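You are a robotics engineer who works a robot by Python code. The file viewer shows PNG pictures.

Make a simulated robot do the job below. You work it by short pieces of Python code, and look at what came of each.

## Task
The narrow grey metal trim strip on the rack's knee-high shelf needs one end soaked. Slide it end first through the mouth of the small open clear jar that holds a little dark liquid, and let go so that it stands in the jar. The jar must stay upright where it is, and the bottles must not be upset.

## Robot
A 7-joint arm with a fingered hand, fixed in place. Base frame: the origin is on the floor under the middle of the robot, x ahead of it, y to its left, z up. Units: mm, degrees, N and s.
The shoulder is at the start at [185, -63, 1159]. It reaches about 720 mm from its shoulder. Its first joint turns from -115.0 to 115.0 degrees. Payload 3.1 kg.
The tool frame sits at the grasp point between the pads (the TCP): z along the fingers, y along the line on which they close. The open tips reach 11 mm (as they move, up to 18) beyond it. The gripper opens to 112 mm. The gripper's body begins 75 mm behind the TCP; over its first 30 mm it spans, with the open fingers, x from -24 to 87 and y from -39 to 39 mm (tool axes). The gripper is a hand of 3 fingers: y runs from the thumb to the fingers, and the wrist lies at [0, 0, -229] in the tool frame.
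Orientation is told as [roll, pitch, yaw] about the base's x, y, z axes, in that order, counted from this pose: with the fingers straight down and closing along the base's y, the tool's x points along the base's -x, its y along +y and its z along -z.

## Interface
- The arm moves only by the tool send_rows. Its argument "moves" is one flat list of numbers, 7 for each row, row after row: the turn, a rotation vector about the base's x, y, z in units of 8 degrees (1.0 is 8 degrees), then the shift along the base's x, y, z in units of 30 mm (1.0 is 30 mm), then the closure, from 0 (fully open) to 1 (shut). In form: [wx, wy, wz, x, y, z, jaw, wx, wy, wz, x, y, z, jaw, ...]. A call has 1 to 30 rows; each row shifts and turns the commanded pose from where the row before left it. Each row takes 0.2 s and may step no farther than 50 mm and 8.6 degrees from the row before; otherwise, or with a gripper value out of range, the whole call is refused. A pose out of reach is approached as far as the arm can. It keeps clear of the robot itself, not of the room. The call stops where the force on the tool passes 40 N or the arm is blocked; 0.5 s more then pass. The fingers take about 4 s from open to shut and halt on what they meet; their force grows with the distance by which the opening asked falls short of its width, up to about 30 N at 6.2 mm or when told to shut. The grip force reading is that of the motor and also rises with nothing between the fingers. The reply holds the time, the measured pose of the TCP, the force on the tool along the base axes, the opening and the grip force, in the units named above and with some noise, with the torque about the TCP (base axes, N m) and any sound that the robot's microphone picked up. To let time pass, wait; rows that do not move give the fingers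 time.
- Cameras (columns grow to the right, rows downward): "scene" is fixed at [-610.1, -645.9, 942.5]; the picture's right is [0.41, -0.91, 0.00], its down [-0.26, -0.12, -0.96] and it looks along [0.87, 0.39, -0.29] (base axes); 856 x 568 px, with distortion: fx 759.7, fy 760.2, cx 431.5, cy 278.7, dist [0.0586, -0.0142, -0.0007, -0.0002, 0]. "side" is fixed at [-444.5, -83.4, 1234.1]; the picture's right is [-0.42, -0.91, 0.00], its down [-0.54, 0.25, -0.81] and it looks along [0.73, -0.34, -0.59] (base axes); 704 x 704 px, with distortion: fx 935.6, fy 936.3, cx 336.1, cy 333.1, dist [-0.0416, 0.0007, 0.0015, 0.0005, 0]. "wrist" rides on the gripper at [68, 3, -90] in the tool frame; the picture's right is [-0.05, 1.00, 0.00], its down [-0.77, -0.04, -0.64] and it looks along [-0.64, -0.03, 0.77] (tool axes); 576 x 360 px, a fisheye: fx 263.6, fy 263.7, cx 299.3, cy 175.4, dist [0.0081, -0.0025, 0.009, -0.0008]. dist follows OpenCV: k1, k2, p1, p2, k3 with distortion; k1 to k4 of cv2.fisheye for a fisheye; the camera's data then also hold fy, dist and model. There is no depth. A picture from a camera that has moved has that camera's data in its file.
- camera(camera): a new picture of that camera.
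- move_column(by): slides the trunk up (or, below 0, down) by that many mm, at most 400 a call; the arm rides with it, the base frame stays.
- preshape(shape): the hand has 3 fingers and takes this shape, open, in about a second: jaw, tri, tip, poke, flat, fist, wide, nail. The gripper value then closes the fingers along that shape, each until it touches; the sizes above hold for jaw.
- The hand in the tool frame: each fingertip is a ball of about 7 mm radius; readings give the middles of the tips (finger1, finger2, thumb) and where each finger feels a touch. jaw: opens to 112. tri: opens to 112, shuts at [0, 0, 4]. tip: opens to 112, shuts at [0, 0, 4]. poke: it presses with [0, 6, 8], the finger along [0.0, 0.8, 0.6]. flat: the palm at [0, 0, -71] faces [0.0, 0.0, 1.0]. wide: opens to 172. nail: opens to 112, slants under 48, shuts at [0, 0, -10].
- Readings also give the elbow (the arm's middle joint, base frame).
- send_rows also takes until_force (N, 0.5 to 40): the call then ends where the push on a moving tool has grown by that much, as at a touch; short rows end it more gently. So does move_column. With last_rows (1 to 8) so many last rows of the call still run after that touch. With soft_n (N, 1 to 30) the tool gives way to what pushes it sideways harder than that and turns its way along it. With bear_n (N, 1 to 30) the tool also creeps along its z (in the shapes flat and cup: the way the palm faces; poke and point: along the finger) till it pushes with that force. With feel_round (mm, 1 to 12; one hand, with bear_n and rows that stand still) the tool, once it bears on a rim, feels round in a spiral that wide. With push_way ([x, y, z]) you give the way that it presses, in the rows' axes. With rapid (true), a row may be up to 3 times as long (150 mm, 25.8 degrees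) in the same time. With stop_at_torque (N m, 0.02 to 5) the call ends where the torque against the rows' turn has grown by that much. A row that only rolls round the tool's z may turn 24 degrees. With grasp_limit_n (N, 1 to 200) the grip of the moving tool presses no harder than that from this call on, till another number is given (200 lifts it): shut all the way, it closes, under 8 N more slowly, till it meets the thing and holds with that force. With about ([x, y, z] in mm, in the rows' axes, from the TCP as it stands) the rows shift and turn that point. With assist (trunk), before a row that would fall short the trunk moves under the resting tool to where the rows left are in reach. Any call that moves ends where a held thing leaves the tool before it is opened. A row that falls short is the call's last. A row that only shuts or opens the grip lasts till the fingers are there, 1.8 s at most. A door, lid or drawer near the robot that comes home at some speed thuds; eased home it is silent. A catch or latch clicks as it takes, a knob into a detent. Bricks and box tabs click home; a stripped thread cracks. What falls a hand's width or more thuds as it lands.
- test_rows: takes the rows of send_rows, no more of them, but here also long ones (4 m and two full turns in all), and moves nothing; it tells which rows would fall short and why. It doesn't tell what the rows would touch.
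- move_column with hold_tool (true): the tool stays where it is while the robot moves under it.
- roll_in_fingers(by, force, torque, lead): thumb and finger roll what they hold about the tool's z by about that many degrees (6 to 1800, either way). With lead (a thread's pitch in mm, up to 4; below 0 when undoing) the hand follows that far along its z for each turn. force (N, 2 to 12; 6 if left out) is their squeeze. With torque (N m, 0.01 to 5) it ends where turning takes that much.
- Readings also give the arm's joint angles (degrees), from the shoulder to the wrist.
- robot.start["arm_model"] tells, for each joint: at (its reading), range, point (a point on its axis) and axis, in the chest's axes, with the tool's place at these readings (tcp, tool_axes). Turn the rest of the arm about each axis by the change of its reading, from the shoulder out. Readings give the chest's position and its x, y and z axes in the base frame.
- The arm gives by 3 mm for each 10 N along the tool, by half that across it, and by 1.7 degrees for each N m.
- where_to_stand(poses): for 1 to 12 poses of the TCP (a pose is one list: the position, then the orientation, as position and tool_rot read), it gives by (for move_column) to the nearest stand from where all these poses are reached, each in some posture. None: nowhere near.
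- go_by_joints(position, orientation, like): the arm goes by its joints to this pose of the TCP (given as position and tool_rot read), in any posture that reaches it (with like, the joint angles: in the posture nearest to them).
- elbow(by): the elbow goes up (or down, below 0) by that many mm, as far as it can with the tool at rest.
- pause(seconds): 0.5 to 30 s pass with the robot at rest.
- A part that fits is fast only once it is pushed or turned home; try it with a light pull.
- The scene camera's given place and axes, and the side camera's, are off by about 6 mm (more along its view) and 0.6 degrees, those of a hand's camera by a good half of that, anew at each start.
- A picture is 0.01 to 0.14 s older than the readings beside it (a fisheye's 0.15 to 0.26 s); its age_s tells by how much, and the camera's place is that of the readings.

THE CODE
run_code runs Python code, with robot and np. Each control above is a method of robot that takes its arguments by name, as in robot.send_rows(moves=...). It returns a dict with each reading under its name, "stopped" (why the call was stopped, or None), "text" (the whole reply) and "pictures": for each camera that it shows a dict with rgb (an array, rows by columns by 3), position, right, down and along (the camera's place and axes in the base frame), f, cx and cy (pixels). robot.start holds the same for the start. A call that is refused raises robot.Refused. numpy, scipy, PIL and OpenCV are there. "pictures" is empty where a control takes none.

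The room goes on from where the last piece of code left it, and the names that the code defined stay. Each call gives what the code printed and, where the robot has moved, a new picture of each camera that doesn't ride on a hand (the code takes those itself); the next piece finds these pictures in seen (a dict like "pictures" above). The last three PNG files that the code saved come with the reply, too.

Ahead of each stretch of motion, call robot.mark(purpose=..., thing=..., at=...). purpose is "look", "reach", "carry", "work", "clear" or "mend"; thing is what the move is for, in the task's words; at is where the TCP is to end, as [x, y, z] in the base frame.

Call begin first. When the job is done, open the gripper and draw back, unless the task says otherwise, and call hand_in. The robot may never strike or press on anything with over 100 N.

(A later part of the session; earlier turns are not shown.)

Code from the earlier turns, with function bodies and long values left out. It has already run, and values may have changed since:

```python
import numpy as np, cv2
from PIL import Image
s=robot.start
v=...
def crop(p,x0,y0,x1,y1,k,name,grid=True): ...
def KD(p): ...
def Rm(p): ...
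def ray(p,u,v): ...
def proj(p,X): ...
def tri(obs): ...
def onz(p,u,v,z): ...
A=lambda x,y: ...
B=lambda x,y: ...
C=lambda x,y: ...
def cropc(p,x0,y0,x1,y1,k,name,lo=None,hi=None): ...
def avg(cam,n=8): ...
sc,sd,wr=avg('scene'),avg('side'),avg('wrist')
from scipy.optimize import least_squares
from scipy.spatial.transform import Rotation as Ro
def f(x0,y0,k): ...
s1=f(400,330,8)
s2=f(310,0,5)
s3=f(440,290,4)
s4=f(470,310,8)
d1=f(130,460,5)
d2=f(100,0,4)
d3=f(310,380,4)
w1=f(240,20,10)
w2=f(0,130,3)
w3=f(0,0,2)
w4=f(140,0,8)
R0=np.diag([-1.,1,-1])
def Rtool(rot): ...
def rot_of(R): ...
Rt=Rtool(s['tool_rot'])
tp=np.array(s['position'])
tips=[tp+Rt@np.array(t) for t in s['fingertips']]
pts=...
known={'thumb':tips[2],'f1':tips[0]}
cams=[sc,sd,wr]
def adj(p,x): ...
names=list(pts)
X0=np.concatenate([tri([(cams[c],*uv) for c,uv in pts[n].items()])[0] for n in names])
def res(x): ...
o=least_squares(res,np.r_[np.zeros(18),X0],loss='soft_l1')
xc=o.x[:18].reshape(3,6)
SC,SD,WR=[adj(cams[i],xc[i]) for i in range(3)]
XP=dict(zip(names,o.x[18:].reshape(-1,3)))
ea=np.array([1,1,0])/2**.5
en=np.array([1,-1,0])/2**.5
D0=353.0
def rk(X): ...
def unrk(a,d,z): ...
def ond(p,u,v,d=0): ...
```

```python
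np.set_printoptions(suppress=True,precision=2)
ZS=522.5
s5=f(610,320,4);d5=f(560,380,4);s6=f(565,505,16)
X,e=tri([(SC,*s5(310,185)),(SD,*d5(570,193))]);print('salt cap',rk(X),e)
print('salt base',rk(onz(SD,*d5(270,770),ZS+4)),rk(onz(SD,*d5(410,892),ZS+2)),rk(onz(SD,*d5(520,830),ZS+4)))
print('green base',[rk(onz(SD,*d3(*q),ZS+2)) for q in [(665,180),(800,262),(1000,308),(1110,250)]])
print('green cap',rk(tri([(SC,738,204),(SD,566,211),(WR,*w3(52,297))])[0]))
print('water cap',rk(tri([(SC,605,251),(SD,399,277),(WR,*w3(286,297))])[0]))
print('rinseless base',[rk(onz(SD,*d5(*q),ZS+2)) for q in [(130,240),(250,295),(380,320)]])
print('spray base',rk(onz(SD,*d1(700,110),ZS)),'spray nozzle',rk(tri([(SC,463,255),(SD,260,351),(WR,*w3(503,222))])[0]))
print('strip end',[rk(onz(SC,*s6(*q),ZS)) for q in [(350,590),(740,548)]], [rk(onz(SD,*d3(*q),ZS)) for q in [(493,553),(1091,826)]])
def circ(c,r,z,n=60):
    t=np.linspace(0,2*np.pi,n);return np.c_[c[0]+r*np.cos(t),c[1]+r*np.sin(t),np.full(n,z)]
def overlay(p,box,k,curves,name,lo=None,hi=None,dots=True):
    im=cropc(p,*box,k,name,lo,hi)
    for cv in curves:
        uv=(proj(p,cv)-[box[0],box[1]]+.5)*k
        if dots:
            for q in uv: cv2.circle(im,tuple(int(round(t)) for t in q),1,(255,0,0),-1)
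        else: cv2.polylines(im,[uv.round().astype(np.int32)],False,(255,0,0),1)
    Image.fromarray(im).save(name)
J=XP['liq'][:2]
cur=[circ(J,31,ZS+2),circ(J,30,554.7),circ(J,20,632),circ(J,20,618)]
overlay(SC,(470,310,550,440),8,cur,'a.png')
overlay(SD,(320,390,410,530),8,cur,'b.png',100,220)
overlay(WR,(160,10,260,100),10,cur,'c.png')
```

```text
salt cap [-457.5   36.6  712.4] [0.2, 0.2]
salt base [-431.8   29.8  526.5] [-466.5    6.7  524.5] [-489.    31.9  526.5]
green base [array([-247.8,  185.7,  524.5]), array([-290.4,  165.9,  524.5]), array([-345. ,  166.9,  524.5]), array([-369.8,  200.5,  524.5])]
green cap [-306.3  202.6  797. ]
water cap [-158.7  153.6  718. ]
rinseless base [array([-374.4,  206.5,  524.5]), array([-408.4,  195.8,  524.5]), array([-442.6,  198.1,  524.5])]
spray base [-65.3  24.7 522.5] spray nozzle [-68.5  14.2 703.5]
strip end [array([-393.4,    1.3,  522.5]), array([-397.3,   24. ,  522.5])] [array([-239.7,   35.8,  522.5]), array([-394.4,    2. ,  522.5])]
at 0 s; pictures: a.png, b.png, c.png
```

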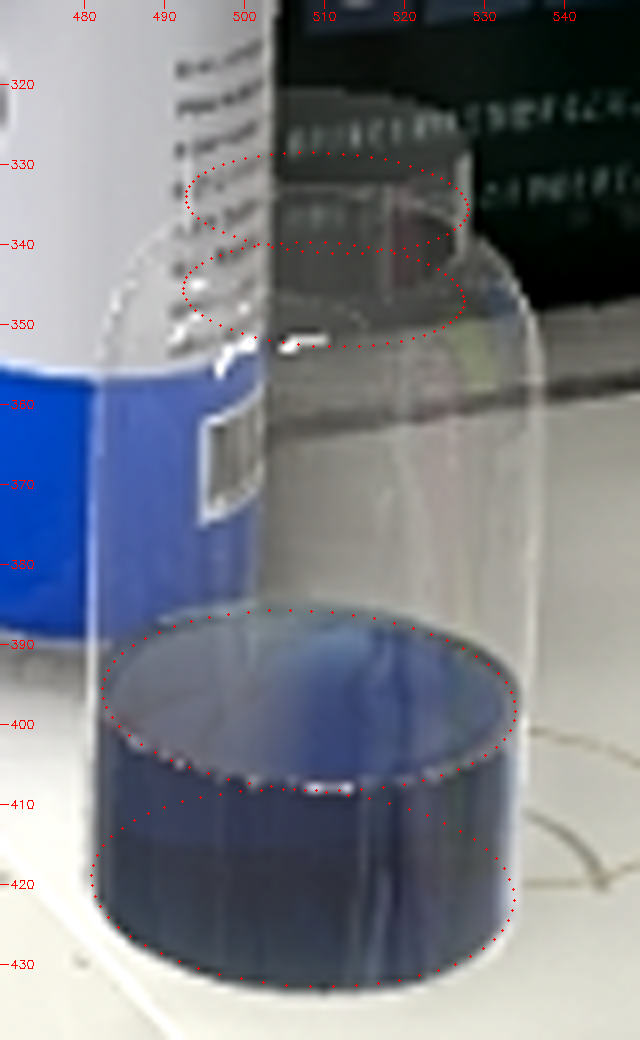

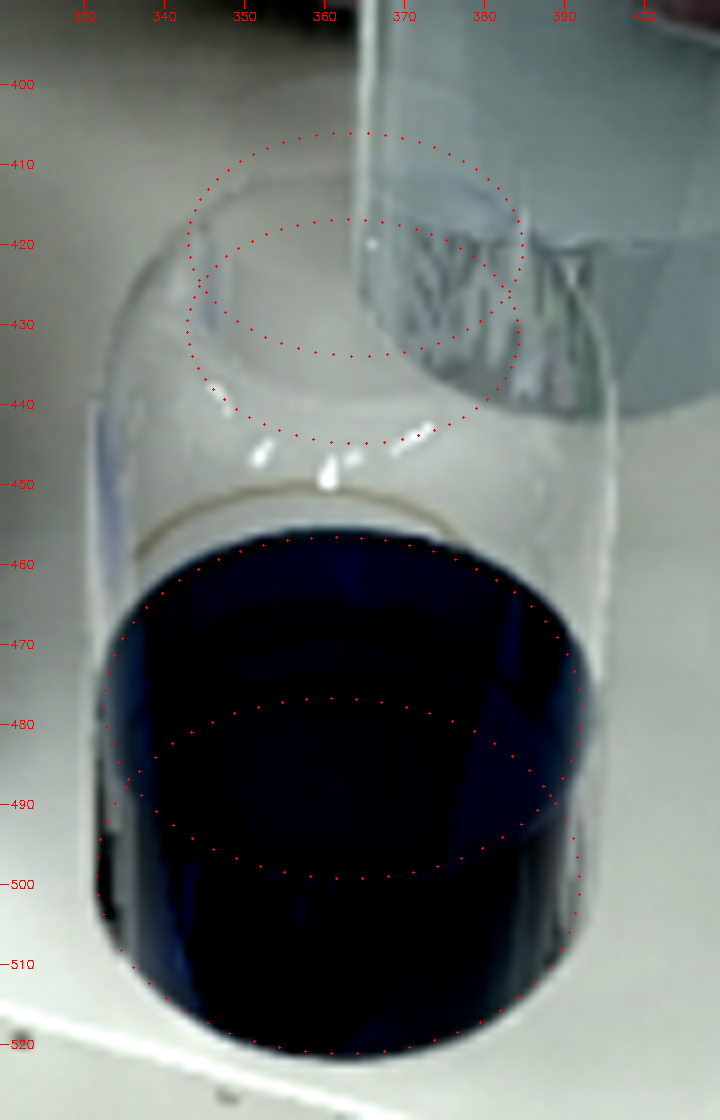

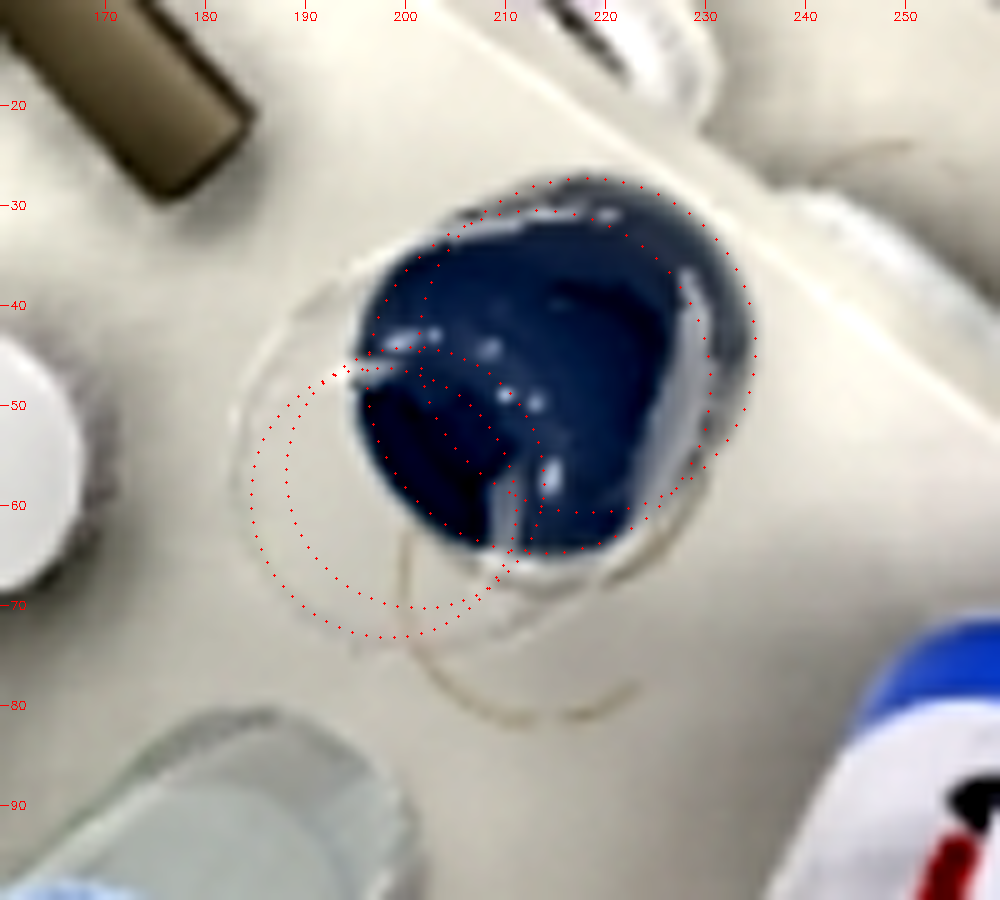

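```python
AM=s['arm_model']
def fk(q,chest):
    P=np.array(AM['point'],float);Ax=np.array(AM['axis'],float);t=np.array(AM['tcp'],float);T=np.array(AM['tool_axes'],float).T
    for i in range(7):
        R=Ro.from_rotvec(Ax[i]/np.linalg.norm(Ax[i])*np.radians(q[i]-AM['at'][i])).as_matrix()
        P[i+1:]=(P[i+1:]-P[i])@R.T+P[i];Ax[i+1:]=Ax[i+1:]@R.T;t=R@(t-P[i])+P[i];T=R@T
    return P+chest,t+chest,T
def ik(pos,R,chest,j1,q0):
    lo=np.array(AM['range'])[1:,0];hi=np.array(AM['range'])[1:,1]
    def r(x):
        P,t,T=fk(np.r_[j1,x],chest);return np.r_[t-pos,200*Ro.from_matrix(T@R.T).as_rotvec()]
    o=least_squares(r,np.clip(q0[1:],lo+.1,hi-.1),bounds=(lo,hi));return np.r_[j1,o.x],o.cost
far=(XP['sFO']+XP['sFI'])/2; near=(XP['sNOb']+XP['sNI'])/2
u=(far-near);u[2]=0;L=np.linalg.norm(u);u/=L;yaw=np.degrees(np.arctan2(u[1],u[0]));print(far,near,L,yaw)
G=far-u*24;G[2]=ZS+12
Rg=Rtool([0,0,yaw])
Ri=Rtool([0,-90,0]);print(Ri)
def lipclear(P):
    m=1e9
    for a,b in[(2,3),(3,4),(4,5)]:
        for t in np.linspace(0,1,11):
            _,d,z=rk(P[a]*(1-t)+P[b]*t);m=min(m,np.hypot(max(0,-d),max(0,935-z)))
    return round(m)
for dz in(-300,-340,-400):
    ch=np.array(s['chest position'])+[0,0,dz]
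    for nm,pos,R in[('pick',G,Rg),('pre',np.r_[J,795],Ri),('fin',np.r_[J,662],Ri)]:
        for j1 in(20,50,80,105):
            q,c=ik(pos,R,ch,j1,np.array([j1,60,60,80,-180+20 if nm=='pick' else -90,-50,-30.]))
            P,t,T=fk(q,ch);print(dz,nm,q.round(),round(c,1),'elbow',rk(P[3]),lipclear(P))
print(robot.where_to_stand(poses=[list(G)+[0,0,yaw],list(J)+[795,0,-90,0],list(J)+[662,0,-90,0]])['text'])
print('tag',rk(tri([(SC,449,254),(SD,228,350)])[0]),rk(tri([(SC,455,257),(SD,259,357)])[0]))
```

```text
[ 110.79 -452.27  531.36] [ -23.62 -537.73  528.44] 159.2761368456609 32.44878040737743
[[-0.  0.  1.]
 [ 0.  1.  0.]
 [-1.  0. -0.]]
-300 pick [  20.   89.   73.   69. -164.  -35.  -64.] 659.4 elbow [-108.4  -78.8  916.1] 72
-300 pick [  50.   53.   63.   93. -164.  -21.  -60.] 263.9 elbow [-160.8  -52.   955.7] 34
-300 pick [  80.   12.   60.  104. -164.  -15.  -50.] 130.9 elbow [-197.9  -45.2  970.1] 21
-300 pick [ 105.  -23.   60.  102. -164.  -16.  -39.] 160.4 elbow [-210.7  -62.9  966.7] 32
-300 pre [  20.  108.   70.   62. -117. -115.  -49.] 32.2 elbow [-129.1 -154.5  927.3] 149
-300 pre [  50.   78.   58.   92. -124. -108.  -66.] 0.0 elbow [-185.4 -144.8  975.5] 137
-300 pre [  80.   42.   50.  114. -121.  -98.  -76.] 0.0 elbow [-234.5 -149.4 1004.4] 137
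-300 pre [ 105.    6.   48.  121. -110.  -94.  -80.] 0.0 elbow [-258.2 -158.7 1012.1] 138
-300 fin [  20.  108.  103.   28. -116. -115.  -47.] 90.7 elbow [-118.5 -157.1  794.3] 192
-300 fin [  50.   78.   88.   68. -126. -105.  -71.] 0.0 elbow [-204.3 -142.5  856. ] 163
-300 fin [  80.   42.   81.   93. -122.  -93.  -84.] 0.0 elbow [-268.9 -141.3  883.9] 150
-300 fin [ 105.    6.   80.  100. -111.  -90.  -90.] 0.0 elbow [-294.8 -142.1  889. ] 149
-340 pick [  20.   89.   66.   73. -164.  -38.  -64.] 727.1 elbow [-102.9  -83.1  906.6] 79
-340 pick [  50.   54.   55.   98. -164.  -25.  -61.] 339.2 elbow [-150.8  -60.6  946.7] 44
-340 pick [  80.   13.   51.  109. -164.  -18.  -50.] 196.8 elbow [-187.9  -57.9  961.9] 33
-340 pick [ 105.  -23.   52.  106. -164.  -20.  -40.] 229.3 elbow [-203.4  -76.5  958.3] 44
-340 pre [  20.  108.   62.   68. -116. -115.  -47.] 78.3 elbow [-119.8 -156.1  920.9] 151
-340 pre [  50.   78.   51.   95. -123. -110.  -62.] 0.0 elbow [-171.1 -146.5  963.1] 139
-340 pre [  80.   42.   42.  117. -120. -101.  -71.] 0.0 elbow [-213.9 -154.2  993.5] 140
-340 pre [ 105.    6.   39.  124. -110.  -96.  -74.] 0.0 elbow [-236.3 -168.6 1002.3] 144
-340 fin [  20.  108.   92.   41. -117. -115.  -49.] 28.8 elbow [-130.1 -154.5  796.8] 205
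-340 fin [  50.   78.   78.   78. -126. -104.  -71.] 0.0 elbow [-204.9 -142.4  856.3] 163
-340 fin [  80.   42.   71.  101. -122.  -94.  -84.] 0.0 elbow [-265.1 -142.2  882.9] 151
-340 fin [ 105.    6.   70.  108. -111.  -91.  -89.] 0.0 elbow [-290.4 -144.1  888.2] 152
-400 pick [  20.   90.   56.   77. -164.  -44.  -63.] 892.7 elbow [-90.8 -92.  884.5] 96
-400 pick [  50.   55.   44.  102. -164.  -32.  -61.] 517.0 elbow [-131.4  -76.6  925.9] 65
-400 pick [  80.   14.   39.  113. -164.  -26.  -51.] 365.2 elbow [-168.3  -81.6  942.2] 57
-400 pick [ 105.  -21.   40.  110. -164.  -27.  -40.] 401.0 elbow [-189.1 -102.   938.2] 67
-400 pre [  20.  108.   51.   74. -113. -115.  -41.] 251.5 elbow [ -99.6 -159.   903.2] 156
-400 pre [  50.   78.   41.   96. -120. -115.  -53.] 0.2 elbow [-146.4 -149.5  936.9] 143
-400 pre [  80.   42.   30.  118. -117. -107.  -61.] 0.0 elbow [-179.  -162.4  967.7] 147
-400 pre [ 105.    6.   26.  125. -108. -100.  -62.] 0.0 elbow [-198.9 -185.6  977.1] 156
-400 fin [  20.  108.   78.   56. -118. -115.  -50.] 18.4 elbow [-133.3 -153.7  797. ] 207
-400 fin [  50.   78.   65.   88. -125. -106.  -68.] 0.0 elbow [-195.  -143.6  849.7] 167
-400 fin [  80.   42.   58.  110. -121.  -96.  -80.] 0.0 elbow [-248.5 -146.1  877.3] 157
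-400 fin [ 105.    6.   56.  118. -110.  -92.  -84.] 0.0 elbow [-272.9 -152.   884. ] 160
by: -400.0
tag [-37.1   9.2 698.2] [-71.7   3.2 703.7]
at 0 s; pictures: scene, side
```

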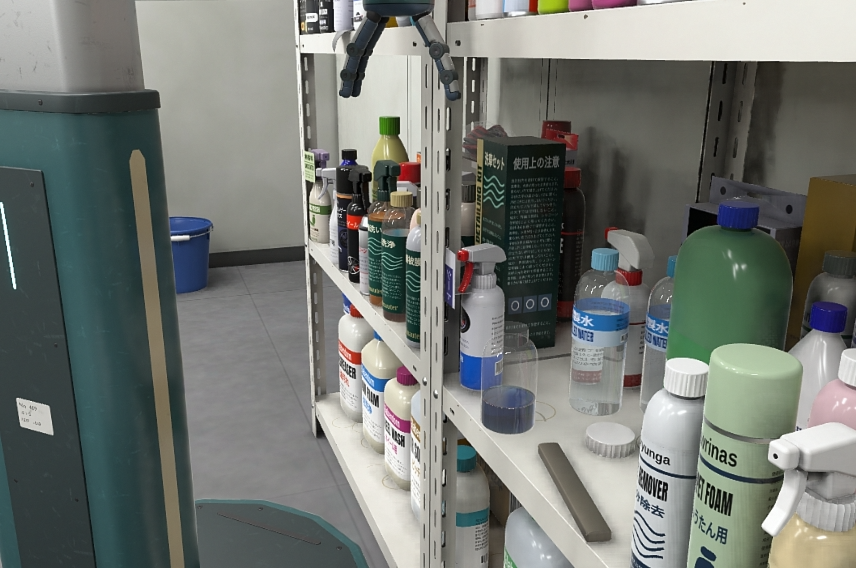

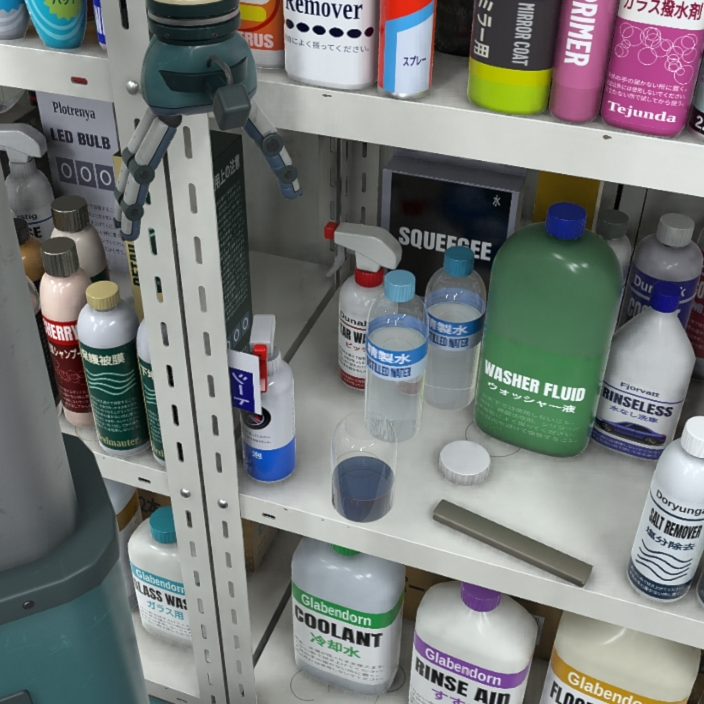

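```python
G=near+u*23;G[2]=ZS+12
yg=yaw-180;Rg=Rtool([0,0,yg])
ch0=np.array(s['chest position'])
q0=np.array(s['joint angles'])
W1=unrk(-335,-105,900)
q1,c=ik(W1,Rg,ch0,80,np.array([80,30,60,90,0,30,-40.]));print(W1,q1,c)
hand=np.array([[x,y,z] for x in(-24,24) for y in(-71,69) for z in(11,)]+[[87,y,z] for y in(-15,20) for z in(-75,-105)]+[[x,y,-90] for x in(-24,24) for y in(-39,39)],float)
for t in np.linspace(0,1,11):
    P,p,T=fk(q0*(1-t)+q1*t,ch0);print(rk(p),rot_of(T).round(),'hand dmax',rk(p+hand@T.T)[:,1].max(),'wrist',rk(P[5]),'elbow',rk(P[3]))
for dz in(-300,-330):
    ch=ch0+[0,0,dz]
    for j1 in(50,80,105):
        q,c=ik(G,Rg,ch,j1,q1);P,t,T=fk(q,ch);print(dz,q.round(),round(c,1),rk(P[3]),lipclear(P))
from scipy.spatial.transform import Slerp
ch=ch0+[0,0,-300]
for j1 in (60,90):
  q=q1.copy()
  for t in np.linspace(0,1,11):
    R=Slerp([0,1],Ro.from_matrix([Rg,Ri]))(t).as_matrix()
    p=(G+[0,0,40])*(1-t)+np.r_[J,800]*t
    q,c=ik(p,R,ch,j1,q);P,_,T=fk(q,ch);print(round(t,1),q.round(),round(c,1),'tcp',rk(p),'tip',rk(p+R[:,0]*137),'wr',rk(P[5]),lipclear(P))
```

```text
[ -61.52 -412.24  900.  ] [ 80.    38.07  44.7  111.63  -0.07  23.7  -60.46] 1.612987225760248e-26
[-72.8 -69.1 900.8] [-0. -0. -0.] hand dmax -1.9 wrist [ -72.8  -69.7 1129.6] elbow [ -44.7  -88.6 1356.7]
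[-114.2  -65.   899.8] [ -3.   2. -15.] hand dmax -8.7 wrist [ -99.2  -64.2 1128.1] elbow [ -62.7  -87.3 1353.6]
[-152.8  -66.3  899.8] [ -6.   3. -30.] hand dmax -24.7 wrist [-125.9  -60.7 1127. ] elbow [ -80.8  -87.4 1350.5]
[-187.7  -71.7  900.3] [ -9.   3. -45.] hand dmax -42.5 wrist [-152.9  -59.3 1126.1] elbow [ -99.1  -89.  1347.4]
[-218.1  -79.7  900.9] [-11.   2. -60.] hand dmax -39.1 wrist [-180.   -59.8 1125.6] elbow [-117.3  -92.1 1344.1]
[-244.1  -88.8  901.2] [-11.   1. -75.] hand dmax -35.7 wrist [-207.   -62.4 1125.4] elbow [-135.3  -96.6 1340.8]
[-266.1  -97.3  901. ] [-11.  -0. -90.] hand dmax -33.9 wrist [-233.8  -67.  1125.5] elbow [-153.  -102.6 1337.5]
[-284.8 -103.9  900.4] [ -10.   -2. -105.] hand dmax -34.4 wrist [-260.1  -73.6 1125.9] elbow [-170.3 -110.1 1334.1]
[-301.6 -107.7  899.7] [  -7.   -2. -119.] hand dmax -36.4 wrist [-285.8  -82.2 1126.6] elbow [-187.1 -118.9 1330.6]
[-317.8 -108.   899.4] [  -4.   -2. -134.] hand dmax -39.4 wrist [-310.9  -92.7 1127.5] elbow [-203.2 -129.1 1327.1]
[-335. -105.  900.] [  -0.    0. -148.] hand dmax -32.4 wrist [-335.  -105.  1128.8] elbow [-218.6 -140.5 1323.5]
-300 [ 50.  60.  87.  36.  -0.  57. -53.] 0.0 [-184.5  -71.8  858.2] 96
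-300 [ 80.  23.  71.  72.  -0.  37. -45.] 0.0 [-235.5  -71.6  923.9] 59
-300 [105. -11.  70.  75.  -0.  35. -37.] 0.0 [-254.4  -88.2  929.2] 63
-330 [ 50.  60.  79.  44.  -0.  57. -53.] 0.0 [-185.2  -71.5  859.8] 95
-330 [ 80.  23.  65.  75.  -0.  39. -45.] 0.0 [-230.5  -74.7  917.8] 63
-330 [105. -11.  64.  78.  -0.  38. -37.] 0.0 [-249.6  -92.4  922.9] 67
0.0 [ 60.  48.  70.  61.  -0.  49. -51.] 0.0 tcp [-374.5   15.5  574.5] tip [-240.8   45.3  574.5] wr [-374.5   15.6  803.3] 47
0.1 [ 60.  51.  56.  88.  16.  29. -78.] 0.0 tcp [-353.5   17.4  597.1] tip [-216.9   22.2  587.1] wr [-335.7  -23.8  821.4] 55
0.2 [  60.   56.   47.  105.   53.   22. -128.] 0.0 tcp [-332.5   19.2  619.6] tip [-198.8    1.2  595.5] wr [-305.8  -64.3  830.9] 82
0.3 [  60.   61.   43.  115.   79.   30. -171.] 0.0 tcp [-311.5   21.1  642.2] tip [-186.2  -16.   600.9] wr [-285.4 -102.6  832.9] 112
0.4 [  60.   65.   41.  113.   69.   43. -172.] 302.6 tcp [-290.5   22.9  664.7] tip [-178.5  -28.   604.4] wr [-299.4 -121.9  846.4] 129
0.5 [  60.   67.   41.  107.   60.   56. -172.] 1387.2 tcp [-269.5   24.8  687.2] tip [-174.7  -33.7  607.4] wr [-318.3 -129.5  860.8] 136
0.6 [  60.   67.   42.   99.   55.   68. -172.] 3415.3 tcp [-248.5   26.7  709.8] tip [-173.5  -32.5  611.6] wr [-339.9 -126.8  874.3] 133
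0.7 [  60.   66.   47.   87.   53.   83. -172.] 6414.5 tcp [-227.5   28.5  732.3] tip [-173.4  -24.5  618.2] wr [-369.9 -115.6  881. ] 123
0.8 [  60.   66.  104.    2.   74.  115. -172.] 6741.4 tcp [-206.5   30.4  754.9] tip [-172.9  -10.   628.4] wr [-435.7 -101.3  761.5] 182
0.9 [  60.   60.  101.    2.   79.  115. -172.] 9085.7 tcp [-185.5   32.2  777.4] tip [-170.4   10.   643.1] wr [-432.1  -58.5  784.8] 151
1.0 [  60.   54.   97.    2.   83.  115. -172.] 12699.4 tcp [-164.5   34.1  800. ] tip [-164.5   34.1  663. ] wr [-423.2  -13.6  814.5] 115
0.0 [ 90.  10.  62.  80.  -0.  38. -42.] 0.0 tcp [-374.5   15.5  574.5] tip [-240.8   45.3  574.5] wr [-374.5   15.6  803.3] 41
0.1 [ 90.  11.  50. 103.  19.  19. -72.] 0.0 tcp [-353.5   17.4  597.1] tip [-216.9   22.2  587.1] wr [-335.7  -23.8  821.4] 55
0.2 [  90.   15.   42.  119.   80.   15. -147.] 0.0 tcp [-332.5   19.2  619.6] tip [-198.8    1.2  595.5] wr [-305.8  -64.3  830.9] 82
0.3 [  90.   19.   37.  125.   91.   26. -172.] 87.1 tcp [-311.5   21.1  642.2] tip [-186.2  -16.   600.9] wr [-299.5  -94.6  842. ] 107
0.4 [  90.   23.   33.  125.   78.   36. -172.] 723.2 tcp [-290.5   22.9  664.7] tip [-178.5  -28.   604.4] wr [-309.5 -110.5  859.2] 120
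0.5 [  90.   25.   30.  123.   69.   46. -172.] 2074.4 tcp [-269.5   24.8  687.2] tip [-174.7  -33.7  607.4] wr [-320. -116.  878.] 124
0.6 [  90.   25.   28.  120.   62.   55. -172.] 4268.3 tcp [-248.5   26.7  709.8] tip [-173.5  -32.5  611.6] wr [-328.3 -111.6  899.5] 117
0.7 [  90.   23.   25.  116.   58.   64. -172.] 7371.7 tcp [-227.5   28.5  732.3] tip [-173.4  -24.5  618.2] wr [-332.7  -99.   923.8] 100
0.8 [  90.   20.   22.  112.   55.   71. -172.] 11349.9 tcp [-206.5   30.4  754.9] tip [-172.9  -10.   628.4] wr [-332.6  -79.9  950.5] 80
0.9 [  90.   15.   21.  106.   54.   79. -172.] 16063.9 tcp [-185.5   32.2  777.4] tip [-170.4   10.   643.1] wr [-331.2  -54.7  977.9] 55
1.0 [  90.   13.   97.    2.   83.  115. -172.] 14228.6 tcp [-164.5   34.1  800. ] tip [-164.5   34.1  663. ] wr [-445.5   31.7  813.1] 107
at 0 s; pictures: none, as the robot has not moved
```

```python
G=near+u*19;G[2]=ZS+12
Rg=Ro.from_rotvec(u*np.radians(-2.5)).as_matrix()@Rtool([0,0,yg]);print('wrist at grasp',rk(G-229*Rg[:,2]),rk(G),rot_of(Rg))
for W,j1 in[((-370,-110,945),60),((-370,-150,945),60),((-370,-150,945),90),((-330,-150,945),75),((-370,-120,945),105)]:
    W1=unrk(*W);q1,c=ik(W1,Rg,ch0,j1,np.array([80,30,60,90,0,30,-40.]))
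    out=[]
    for t in np.linspace(0,1,21):
        P,p,T=fk(q0*(1-t)+q1*t,ch0);out.append([rk(p+hand@T.T)[:,1].max(),rk(P[5])[1],rk(P[3])[1]])
    print(W,q1.round(),round(c,1),np.max(out,0))
ch=ch0+[0,0,-380]
for j1 in(50,65,80,105):
    q,c=ik(G,Rg,ch,j1,q1);P,t,T=fk(q,ch);print(q.round(),round(c,1),rk(P[3]),lipclear(P))
qa,c=ik(G+[0,0,70]-en*30,Rg,ch,80,q1)
for hd in(0,-20):
    Ri=Rtool([0,-90,hd])
    qb,c=ik(np.r_[J,810],Ri,ch,80,np.array([80,42,50,114,-121,-98,-76.]));print(hd,qa.round(),qb.round(),c)
    for t in np.linspace(0,1,11):
        P,p,T=fk(qa*(1-t)+qb*t,ch);print(round(t,1),'tcp',rk(p),'tip',rk(p+T[:,0]*140),'wr',rk(P[5]),lipclear(P))
```

```text
wrist at grasp [-376.2    4.9  763.3] [-378.4   14.7  534.5] [   2.5     0.   -147.55]
(-370, -110, 945) [ 60.  67.  48.  88.   3.  43. -71.] 0.0 [ -1.9 -58.3 -88.6]
(-370, -150, 945) [ 60.  73.  47.  90.   4.  43. -78.] 0.0 [ -1.9 -64.4 -88.6]
(-370, -150, 945) [ 90.  36.  37. 111.   4.  31. -72.] 0.0 [ -1.9 -64.4 -88.6]
(-330, -150, 945) [ 75.  54.  35. 116.   5.  29. -76.] 0.0 [ -1.9 -68.4 -88.6]
(-370, -120, 945) [105.   9.  36. 113.   4.  30. -60.] 0.0 [ -1.9 -55.4 -86.6]
[ 50.  62.  69.  52.   2.  57. -55.] 0.0 [-182.2  -78.9  852.7] 103
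[ 65.  44.  60.  71.   3.  47. -53.] 0.0 [-203.2  -80.7  887.3] 84
[ 80.  24.  56.  81.   3.  42. -49.] 0.0 [-220.9  -87.   905. ] 77
[105.  -9.  54.  84.   2.  40. -40.] 0.0 [-240.6 -106.7  910.9] 82
0 [ 80.  28.  42.  87.   3.  49. -52.] [  80.   42.   31.  118. -118. -106.  -62.] 4.0184526072779833e-26
0.0 tcp [-378.4  -15.3  604.5] tip [-241.7   15.1  604.5] wr [-376.2  -25.   833.1] 71
0.1 tcp [-437.9  -28.7  610.9] tip [-303.8  -18.2  572.1] wr [-373.7  -36.1  830.4] 78
0.2 tcp [-485.1  -24.4  630.9] tip [-365.3  -38.1  559.8] wr [-370.7  -47.1  827.8] 86
0.3 tcp [-512.8   -2.9  657.7] tip [-417.1  -39.8  562.4] wr [-367.   -57.9  825.2] 93
0.4 tcp [-515.8   30.7  684.7] tip [-450.4  -23.3  573.3] wr [-362.8  -68.6  822.8] 101
0.5 tcp [-492.4   68.   707.9] tip [-458.8    6.1  586.9] wr [-358.1  -79.1  820.4] 109
0.6 tcp [-444.5   99.   726.2] tip [-439.1   39.7  599.4] wr [-352.8  -89.4  818.1] 116
0.7 tcp [-377.9  114.7  741.5] tip [-392.5   67.1  610.6] wr [-346.9  -99.4  815.9] 123
0.8 tcp [-301.8  109.3  757.8] tip [-324.5   78.7  623.1] wr [-340.5 -109.2  813.9] 131
0.9 tcp [-227.    81.2  779.6] tip [-244.6   68.2  641.3] wr [-333.7 -118.6  811.9] 137
1.0 tcp [-164.5   34.1  810. ] tip [-164.5   34.1  670. ] wr [-326.3 -127.7  810. ] 144
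-20 [ 80.  28.  42.  87.   3.  49. -52.] [  80.   49.   20.  139. -108.  -97.  -70.] 3.1834240374396043e-26
0.0 tcp [-378.4  -15.3  604.5] tip [-241.7   15.1  604.5] wr [-376.2  -25.   833.1] 71
0.1 tcp [-427.4  -38.   608.5] tip [-292.1  -25.9  574.4] wr [-371.   -42.8  830.2] 82
0.2 tcp [-466.   -46.1  622.9] tip [-341.4  -57.1  560.1] wr [-364.2  -60.1  827.4] 94
0.3 tcp [-489.3  -38.8  642.7] tip [-383.5  -73.3  557.9] wr [-356.   -77.1  824.7] 106
0.4 tcp [-493.4  -18.7  663.6] tip [-412.4  -72.6  563. ] wr [-346.3  -93.4  822.1] 118
0.5 tcp [-476.     8.8  683.2] tip [-422.8  -56.9  571.6] wr [-335.2 -109.1  819.7] 130
0.6 tcp [-437.2   36.7  701.4] tip [-411.   -31.   581.7] wr [-322.7 -123.9  817.4] 141
0.7 tcp [-380.    57.8  720.3] tip [-375.6   -2.   593.8] wr [-309.  -137.9  815.3] 151
0.8 tcp [-309.9   66.3  742.9] tip [-318.7   22.6  610.2] wr [-294.2 -150.8  813.3] 161
0.9 tcp [-235.1   58.6  772.2] tip [-245.6   36.1  634.5] wr [-278.2 -162.7  811.6] 170
1.0 tcp [-164.5   34.1  810. ] tip [-164.5   34.1  670. ] wr [-261.2 -173.3  810. ] 178
at 0 s; pictures: none, as the robot has not moved
```

```python
def rows_from(p0,Rs0,poses):
    out=[];p=np.array(p0,float);R=Rs0
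    for pp,RR,j in poses:
        out+=list(np.degrees(Ro.from_matrix(RR@R.T).as_rotvec())/8)+list((np.array(pp)-p)/30)+[float(j)];p=np.array(pp,float);R=RR
    return [float(x) for x in out]
def slerp(Ra,Rb,t): return Ro.from_rotvec(Ro.from_matrix(Rb@Ra.T).as_rotvec()*t).as_matrix()@Ra
up=np.array([0,0,380.])
import time
t0=time.time()
W1=unrk(-330,-150,945)
Ri=Rtool([0,-90,0])
r=robot.test_rows(moves=rows_from(tp,Rt,[(W1,Rg,0),(G+up+[0,0,25],Rg,.5),(G+up,Rg,.5),(G+up+[0,0,50],Rg,.5),(np.r_[J,810]+up,Ri,.5),(np.r_[J,665]+up,Ri,.5)]))
print(r,time.time()-t0)
```

```text
{'stopped': None, 'text': 'would fall short: row 1, 2, 3, 4, 5 (row 1: joint 4, 5 at its end (1 is at the shoulder); short by 95.0 mm and 50.0 degrees; another posture of the arm reaches the last pose; with assist the robot looks for a place from which the rows are in reach)\nfingertips at the last pose, as now bent (base frame): [[162.0, -327.0, 1035.0], [162.0, -327.0, 1055.0], [161.0, -452.0, 1045.0]]', 'would fall short': 'row 1, 2, 3, 4, 5 (row 1: joint 4, 5 at its end (1 is at the shoulder); short by 95.0 mm and 50.0 degrees; another posture of the arm reaches the last pose; with assist the robot looks for a place from which the rows are in reach)', 'fingertips at the last pose, as now bent (base frame)': [[162.0, -327.0, 1035.0], [162.0, -327.0, 1055.0], [161.0, -452.0, 1045.0]], 'pictures': {}} 0.5659823417663574
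at 0 s; pictures: scene, side
```

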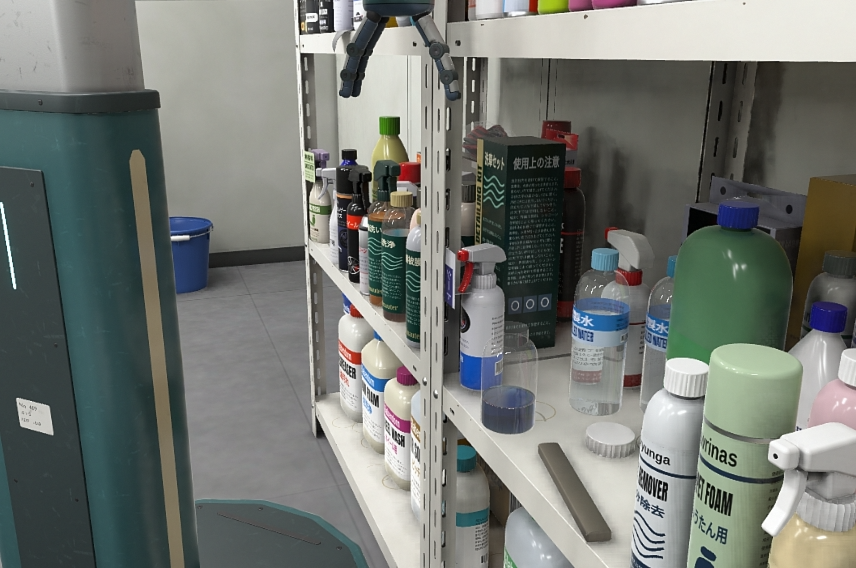

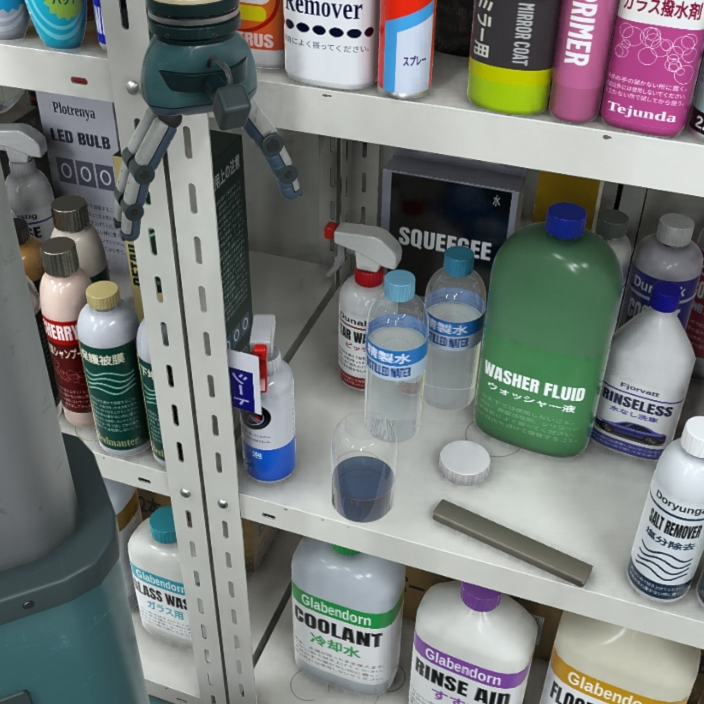

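```python
_P=np.array(AM['point'],float);_A=np.array(AM['axis'],float);_A/=np.linalg.norm(_A,axis=1)[:,None]
def fkb(Q,chest):
    Q=np.atleast_2d(Q);N=len(Q);R=np.tile(np.eye(3),(N,1,1));t=np.zeros((N,3));Ps=[]
    for i in range(7):
        Ps.append(R@_P[i]+t)
        Ri_=Ro.from_rotvec(np.radians(Q[:,i]-AM['at'][i])[:,None]*_A[i]).as_matrix()
        t=t+np.einsum('nij,nj->ni',R,_P[i]-Ri_@_P[i]);R=R@Ri_
    return np.stack(Ps,1)+chest,R@np.array(AM['tcp'])+t+chest,R@np.array(AM['tool_axes']).T
def rkf(X): return np.stack([X@ea,X@en-D0,X[...,2]],-1)
cyl=[(-164.5,34.1,31,641),(-459,36,29,713),(-525,40,34,760),(-158.7,153.6,32,718),(-285,203,40,770),(-330,203,40,770),(-306,203,18,797),(-66,50,38,712)]
def clear(X,r):
    Y=rkf(X);out=[]
    for a,d,rad,h in cyl:
        dr=np.hypot(Y[...,0]-a,Y[...,1]-d)-rad;dz=Y[...,2]-h
        out.append(np.hypot(np.maximum(dr,0),np.maximum(dz,0))+np.minimum(np.maximum(dr,dz),0)-r)
    out.append(np.hypot(np.maximum(-Y[...,1],0),np.maximum(935-Y[...,2],0))-r)
    out.append(np.hypot(np.maximum(-Y[...,1],0),np.maximum(-42-Y[...,0],0))-r)
    out.append(np.hypot(np.maximum(-Y[...,1],0),np.maximum(Y[...,2]-ZS,0))-r)
    return np.stack(out,-1)
HP=np.array([[x,0,6] for x in(-15,20,50,80,110,135)]+[[0,20,-10],[0,-20,-10],[0,30,-45],[0,-30,-45],[0,15,-95],[0,-15,-95],[70,3,-92],[0,0,-140],[0,0,-185],[0,0,-229]],float)
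HR=np.array([12]*6+[18,10,18,10,25,25,20,33,38,48])
def body(Q,ch):
    P,p,T=fkb(Q,ch);X=p[:,None]+np.einsum('nij,kj->nki',T,HP)
    Ar=np.stack([P[:,3],P[:,4],(P[:,4]+P[:,5])/2],1)
    return np.concatenate([X,Ar],1),np.r_[HR,45,42,42],p,T
lo=np.array(AM['range'])[:,0]+5;hi=np.array(AM['range'])[:,1]-5
def plan(qa,pb,Rb,qb0,ch,N=12,marg=30):
    def r(x):
        Q=np.vstack([qa,x.reshape(N,7)]);X,rad,p,T=body(Q,ch)
        c=clear(X,rad)[1:]
        dR=Ro.from_matrix(T[1:]@T[:-1].transpose(0,2,1)).as_rotvec()
        return np.r_[(np.diff(Q,axis=0)*[2,1,1,1,.7,.5,.7]).ravel(),2*np.diff(Q,2,axis=0).ravel(),np.diff(p,axis=0).ravel(),np.diff(p,2,axis=0).ravel(),150*dR.ravel(),2*np.maximum(marg-c,0).ravel(),30*(p[-1]-pb),5000*Ro.from_matrix(T[-1]@Rb.T).as_rotvec()]
    x0=np.array([qa+(qb0-qa)*t for t in np.linspace(0,1,N+1)[1:]])
    o=least_squares(r,np.clip(x0,lo+.1,hi-.1).ravel(),bounds=(np.tile(lo,N),np.tile(hi,N)),max_nfev=60)
    return np.vstack([qa,o.x.reshape(N,7)])
qa,c=ik(G+[0,0,45]-en*8,Rg,ch,75,q1)
Ri=Rtool([0,-90,-10])
qb,c=ik(np.r_[J,815],Ri,ch,75,np.array([80,42,50,114,-121,-98,-76.]))
t0=time.time();Q=plan(qa,np.r_[J,815],Ri,qb,ch);print(time.time()-t0)
X,rad,p,T=body(Q,ch);c=clear(X,rad)
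for i in range(len(Q)): print(Q[i].round(),rk(p[i]),'tip',rk(X[i,5]),c[i].min().round(),np.unravel_index(c[i].argmin(),c[i].shape))
print('turn',np.degrees(np.linalg.norm(Ro.from_matrix(T[1:]@T[:-1].transpose(0,2,1)).as_rotvec(),axis=1)).sum(),np.degrees(Ro.from_matrix(Ri@Rg.T).magnitude()))
q1,c=ik(W1,Rg,ch0,75,np.array([80,30,60,90,0,30,-40.]))
_,pa,Ta=fkb(np.array([q0+(q1-q0)*t for t in(.2,.4,.6,.8,1)]),ch0)
pre=[(pa[i],Ta[i],0) for i in range(5)]+[(G+up+[0,0,25],Rg,.5),(G+up,Rg,.5)]
r=robot.test_rows(moves=rows_from(tp,Rt,pre+[(p[i]+up,T[i],.5) for i in range(len(Q))]+[(np.r_[J,665]+up,Ri,.5)]));print(r['text'])
```

```text
1.430255651473999
[ 75.  32.  49.  81.   3.  48. -51.] [-378.4    6.7  579.5] tip [-246.7   36.2  573.5] 23.0 (np.int64(17), np.int64(8))
[ 74.  30.  37. 100.  -3.  30. -50.] [-371.7    4.6  597.7] tip [-241.3   22.   566.7] 24.0 (np.int64(17), np.int64(8))
[ 74.  30.  28. 116. -13.  14. -48.] [-362.1    7.3  617.1] tip [-238.5    9.   562.7] 28.0 (np.int64(18), np.int64(8))
[ 73.  31.  21. 128. -27.  -2. -44.] [-351.2   13.1  636.8] tip [-238.2   -1.   564. ] 29.0 (np.int64(5), np.int64(10))
[ 73.  35.  16. 136. -42. -16. -40.] [-339.3   19.7  657. ] tip [-238.9   -7.5  570.7] 37.0 (np.int64(5), np.int64(10))
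[ 74.  40.  13. 141. -58. -29. -38.] [-326.1   25.7  678.8] tip [-239.5  -11.3  581.8] 45.0 (np.int64(5), np.int64(0))
[ 76.  45.  11. 142. -73. -41. -38.] [-310.8   30.1  702.1] tip [-239.3  -13.6  596.1] 46.0 (np.int64(5), np.int64(0))
[ 78.  48.  10. 142. -85. -53. -39.] [-292.    31.7  726.8] tip [-236.2  -14.3  612.6] 44.0 (np.int64(5), np.int64(0))
[ 79.  51.  11. 140. -94. -65. -42.] [-271.3   31.6  751.8] tip [-231.8  -12.5  630.4] 39.0 (np.int64(5), np.int64(0))
[  80.   52.   12.  136. -102.  -75.  -46.] [-249.    30.9  776. ] tip [-225.7   -7.2  648.4] 32.0 (np.int64(5), np.int64(0))
[  81.   52.   14.  133. -107.  -85.  -51.] [-224.6   30.4  797.2] tip [-215.7    3.1  665.1] 26.0 (np.int64(5), np.int64(0))
[  80.   50.   18.  130. -110.  -95.  -57.] [-195.4   32.1  811. ] tip [-191.6   20.5  676.4] 23.0 (np.int64(5), np.int64(0))
[  79.   47.   24.  128. -113. -102.  -65.] [-164.6   34.1  815. ] tip [-161.1   39.   680. ] 27.0 (np.int64(5), np.int64(0))
turn 156.83862658644577 148.63504445595837
every row is in reach
fingertips at the last pose, as now bent (base frame): [[172.0, -329.0, 1034.0], [172.0, -329.0, 1054.0], [149.0, -452.0, 1045.0]]
at 0 s; pictures: scene, side
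```

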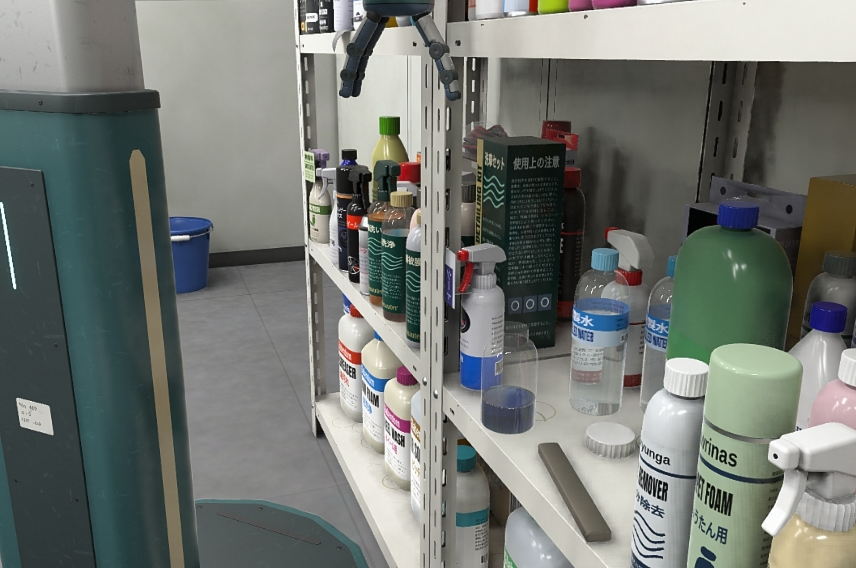

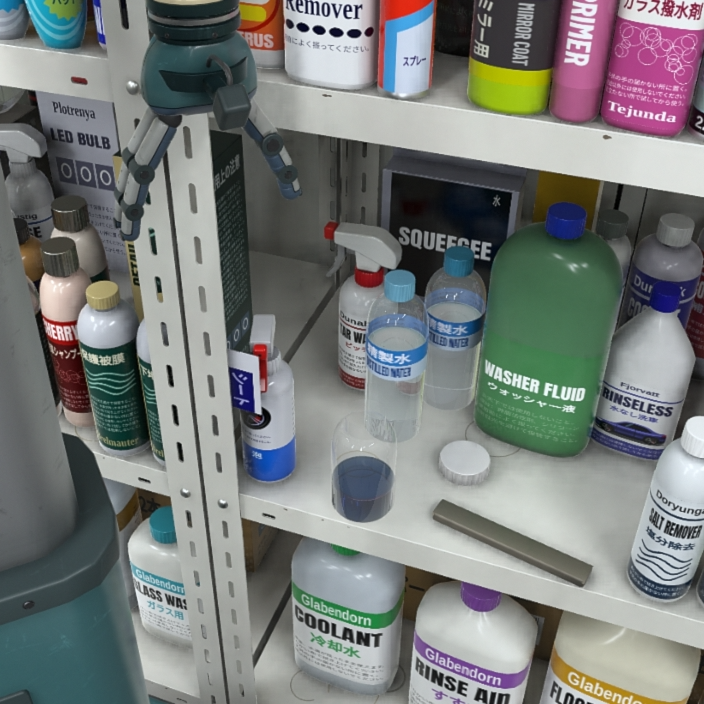

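```python
W1=unrk(-335,-135,950)
q1,c=ik(W1,Rg,ch0,72,np.array([80,30,60,90,0,30,-40.]));print(q1,c)
robot.mark(purpose="reach",thing="grey metal trim strip",at=[float(x) for x in G])
r=robot.go_by_joints(position=[float(x) for x in W1],orientation=[float(x) for x in rot_of(Rg)],like=[float(x) for x in q1]);print(r['text'])
if r['stopped'] is None and np.linalg.norm(np.array(r['position'])-W1)<10 and np.abs(np.array(r['joint angles'])-q1).max()<40:
    r=robot.move_column(by=-380);print(r['text'])
```

```text
[ 72.    55.55  35.55 111.74   4.39  31.94 -73.71] 9.519293377497678e-25
time_s: 3.0
position: [-83.4, -390.5, 950.4]
tool_rot: [2.5, 0.0, -147.5]
wrist_force: [0.1, -1.0, -1.1]
ft_torque: [-0.02, 0.0, -0.02]
width: 111.9
finger_force: 0.0
shape: jaw
fingertips: [[9.9, 61.9, 5.0], [-10.2, 61.5, 4.5], [-0.8, -63.4, 4.2]]
joint angles: [71.6, 56.0, 35.2, 112.0, 4.4, 31.9, -73.8]
elbow: [3.8, -261.1, 1350.6]
trunk travel left (down, up): [-756.0, 234.0]
chest position: [-1.7, -0.8, 1179.1]
chest axes: [[1.0, 0.0, 0.0011], [0.0, 1.0, 0.0014], [-0.0011, -0.0014, 1.0]]
time_s: 7.9
position: [-83.5, -392.2, 569.1]
tool_rot: [2.5, 0.0, -147.5]
wrist_force: [-0.5, -0.7, 0.2]
ft_torque: [0.0, 0.02, 0.0]
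width: 111.9
finger_force: 0.1
shape: jaw
fingertips: [[9.9, 61.9, 5.0], [-10.2, 61.5, 4.5], [-0.8, -63.4, 4.2]]
joint angles: [71.8, 55.8, 35.3, 111.8, 4.4, 32.0, -73.7]
elbow: [3.6, -265.9, 970.9]
trunk travel left (down, up): [-376.0, 614.0]
chest position: [-0.9, -1.0, 798.8]
chest axes: [[1.0, 0.0, 0.0012], [0.0, 1.0, 0.0014], [-0.0012, -0.0014, 1.0]]
at 8 s; pictures: scene, side
```

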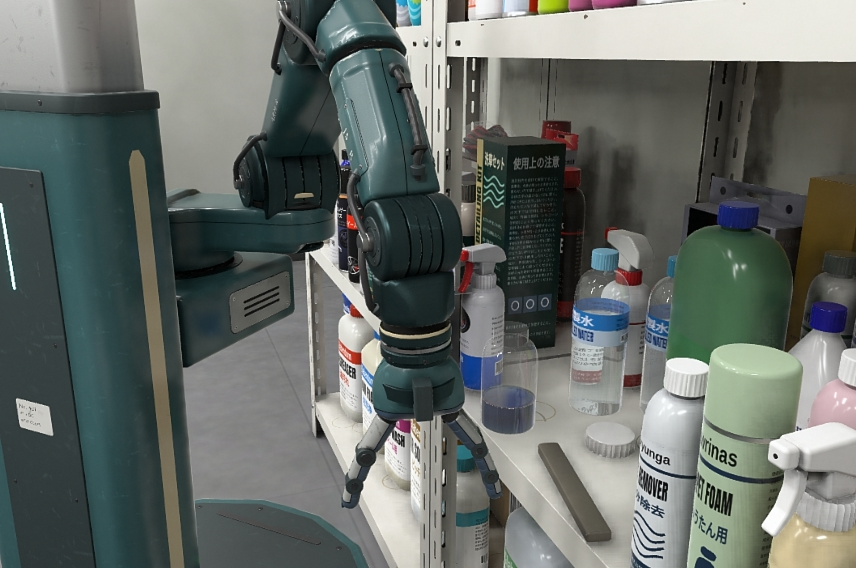

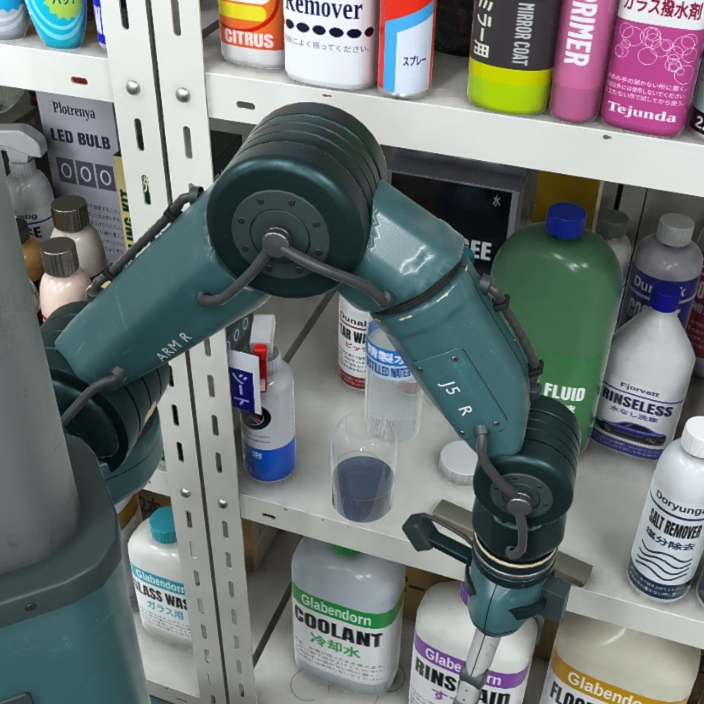

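```python
def wadj(p,r):
    # apply the hand camera's mount correction in the tool frame
    Rn=Rtool(r['tool_rot'])@Rt.T
    return adj(p,np.r_[Rn@xc[2,:3],Rn@xc[2,3:]])
def look(n=4):
    a,b,w=avg('scene',n),avg('side',n),avg('wrist',n);rr=robot.camera(camera='wrist')
    return dict(raw=[a,b,w],r=rr,c=[adj(a,xc[0]),adj(b,xc[1]),wadj(w,rr)])
def tipsof(r): return np.array(r['position'])+np.array(r['fingertips'])@Rtool(r['tool_rot']).T
L1=look();r=L1['r']
overlay(L1['c'][0],(330,320,530,520),5,[tipsof(r)],'a.png',0,200)
overlay(L1['c'][1],(390,480,614,704),5,[tipsof(r)],'b.png',0,200)
v=np.array([-u[1],u[0],0])
def box(n_,f_,w,z): return np.array([np.r_[(e+v*w*sg)[:2],z] for e,sg in[(n_,1),(n_,-1),(f_,-1),(f_,1)]])
overlay(L1['c'][2],(0,0,576,360),2,[box(near,far,11,531)],'c.png',0,255)
```

```text
Traceback (most recent call last):
  File "code16", line 10, in <module>
    L1=look();r=L1['r']
  File "code16", line 8, in look
    return dict(raw=[a,b,w],r=rr,c=[adj(a,xc[0]),adj(b,xc[1]),wadj(w,rr)])
                                                              ~~~~^^^^^^
  File "code16", line 4, in wadj
    Rn=Rtool(r['tool_rot'])@Rt.T
             ~^^^^^^^^^^^^
KeyError: 'tool_rot'
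at 8 s; pictures: none, as the robot has not moved
```

```python
print(robot.camera(camera='wrist')['text'])
def look(rr,n=4):
    a,b,w=avg('scene',n),avg('side',n),avg('wrist',n)
    return dict(raw=[a,b,w],r=rr,c=[adj(a,xc[0]),adj(b,xc[1]),wadj(w,rr)])
def tipsof(r): return np.array(r['position'])+np.array(r['fingertips'])@Rtool(r['tool_rot']).T
L1=look(r)
overlay(L1['c'][0],(330,320,530,520),5,[tipsof(r)],'a.png',0,200)
overlay(L1['c'][1],(390,480,614,704),5,[tipsof(r)],'b.png',0,200)
v=np.array([-u[1],u[0],0])
def box(n_,f_,w,z): return np.array([np.r_[(e+v*w*sg)[:2],z] for e,sg in[(n_,1),(n_,-1),(f_,-1),(f_,1)]])
overlay(L1['c'][2],(0,0,576,360),2,[box(near,far,11,531)],'c.png',0,255)
```

```text
taken
at 8 s; pictures: a.png, b.png, c.png
```

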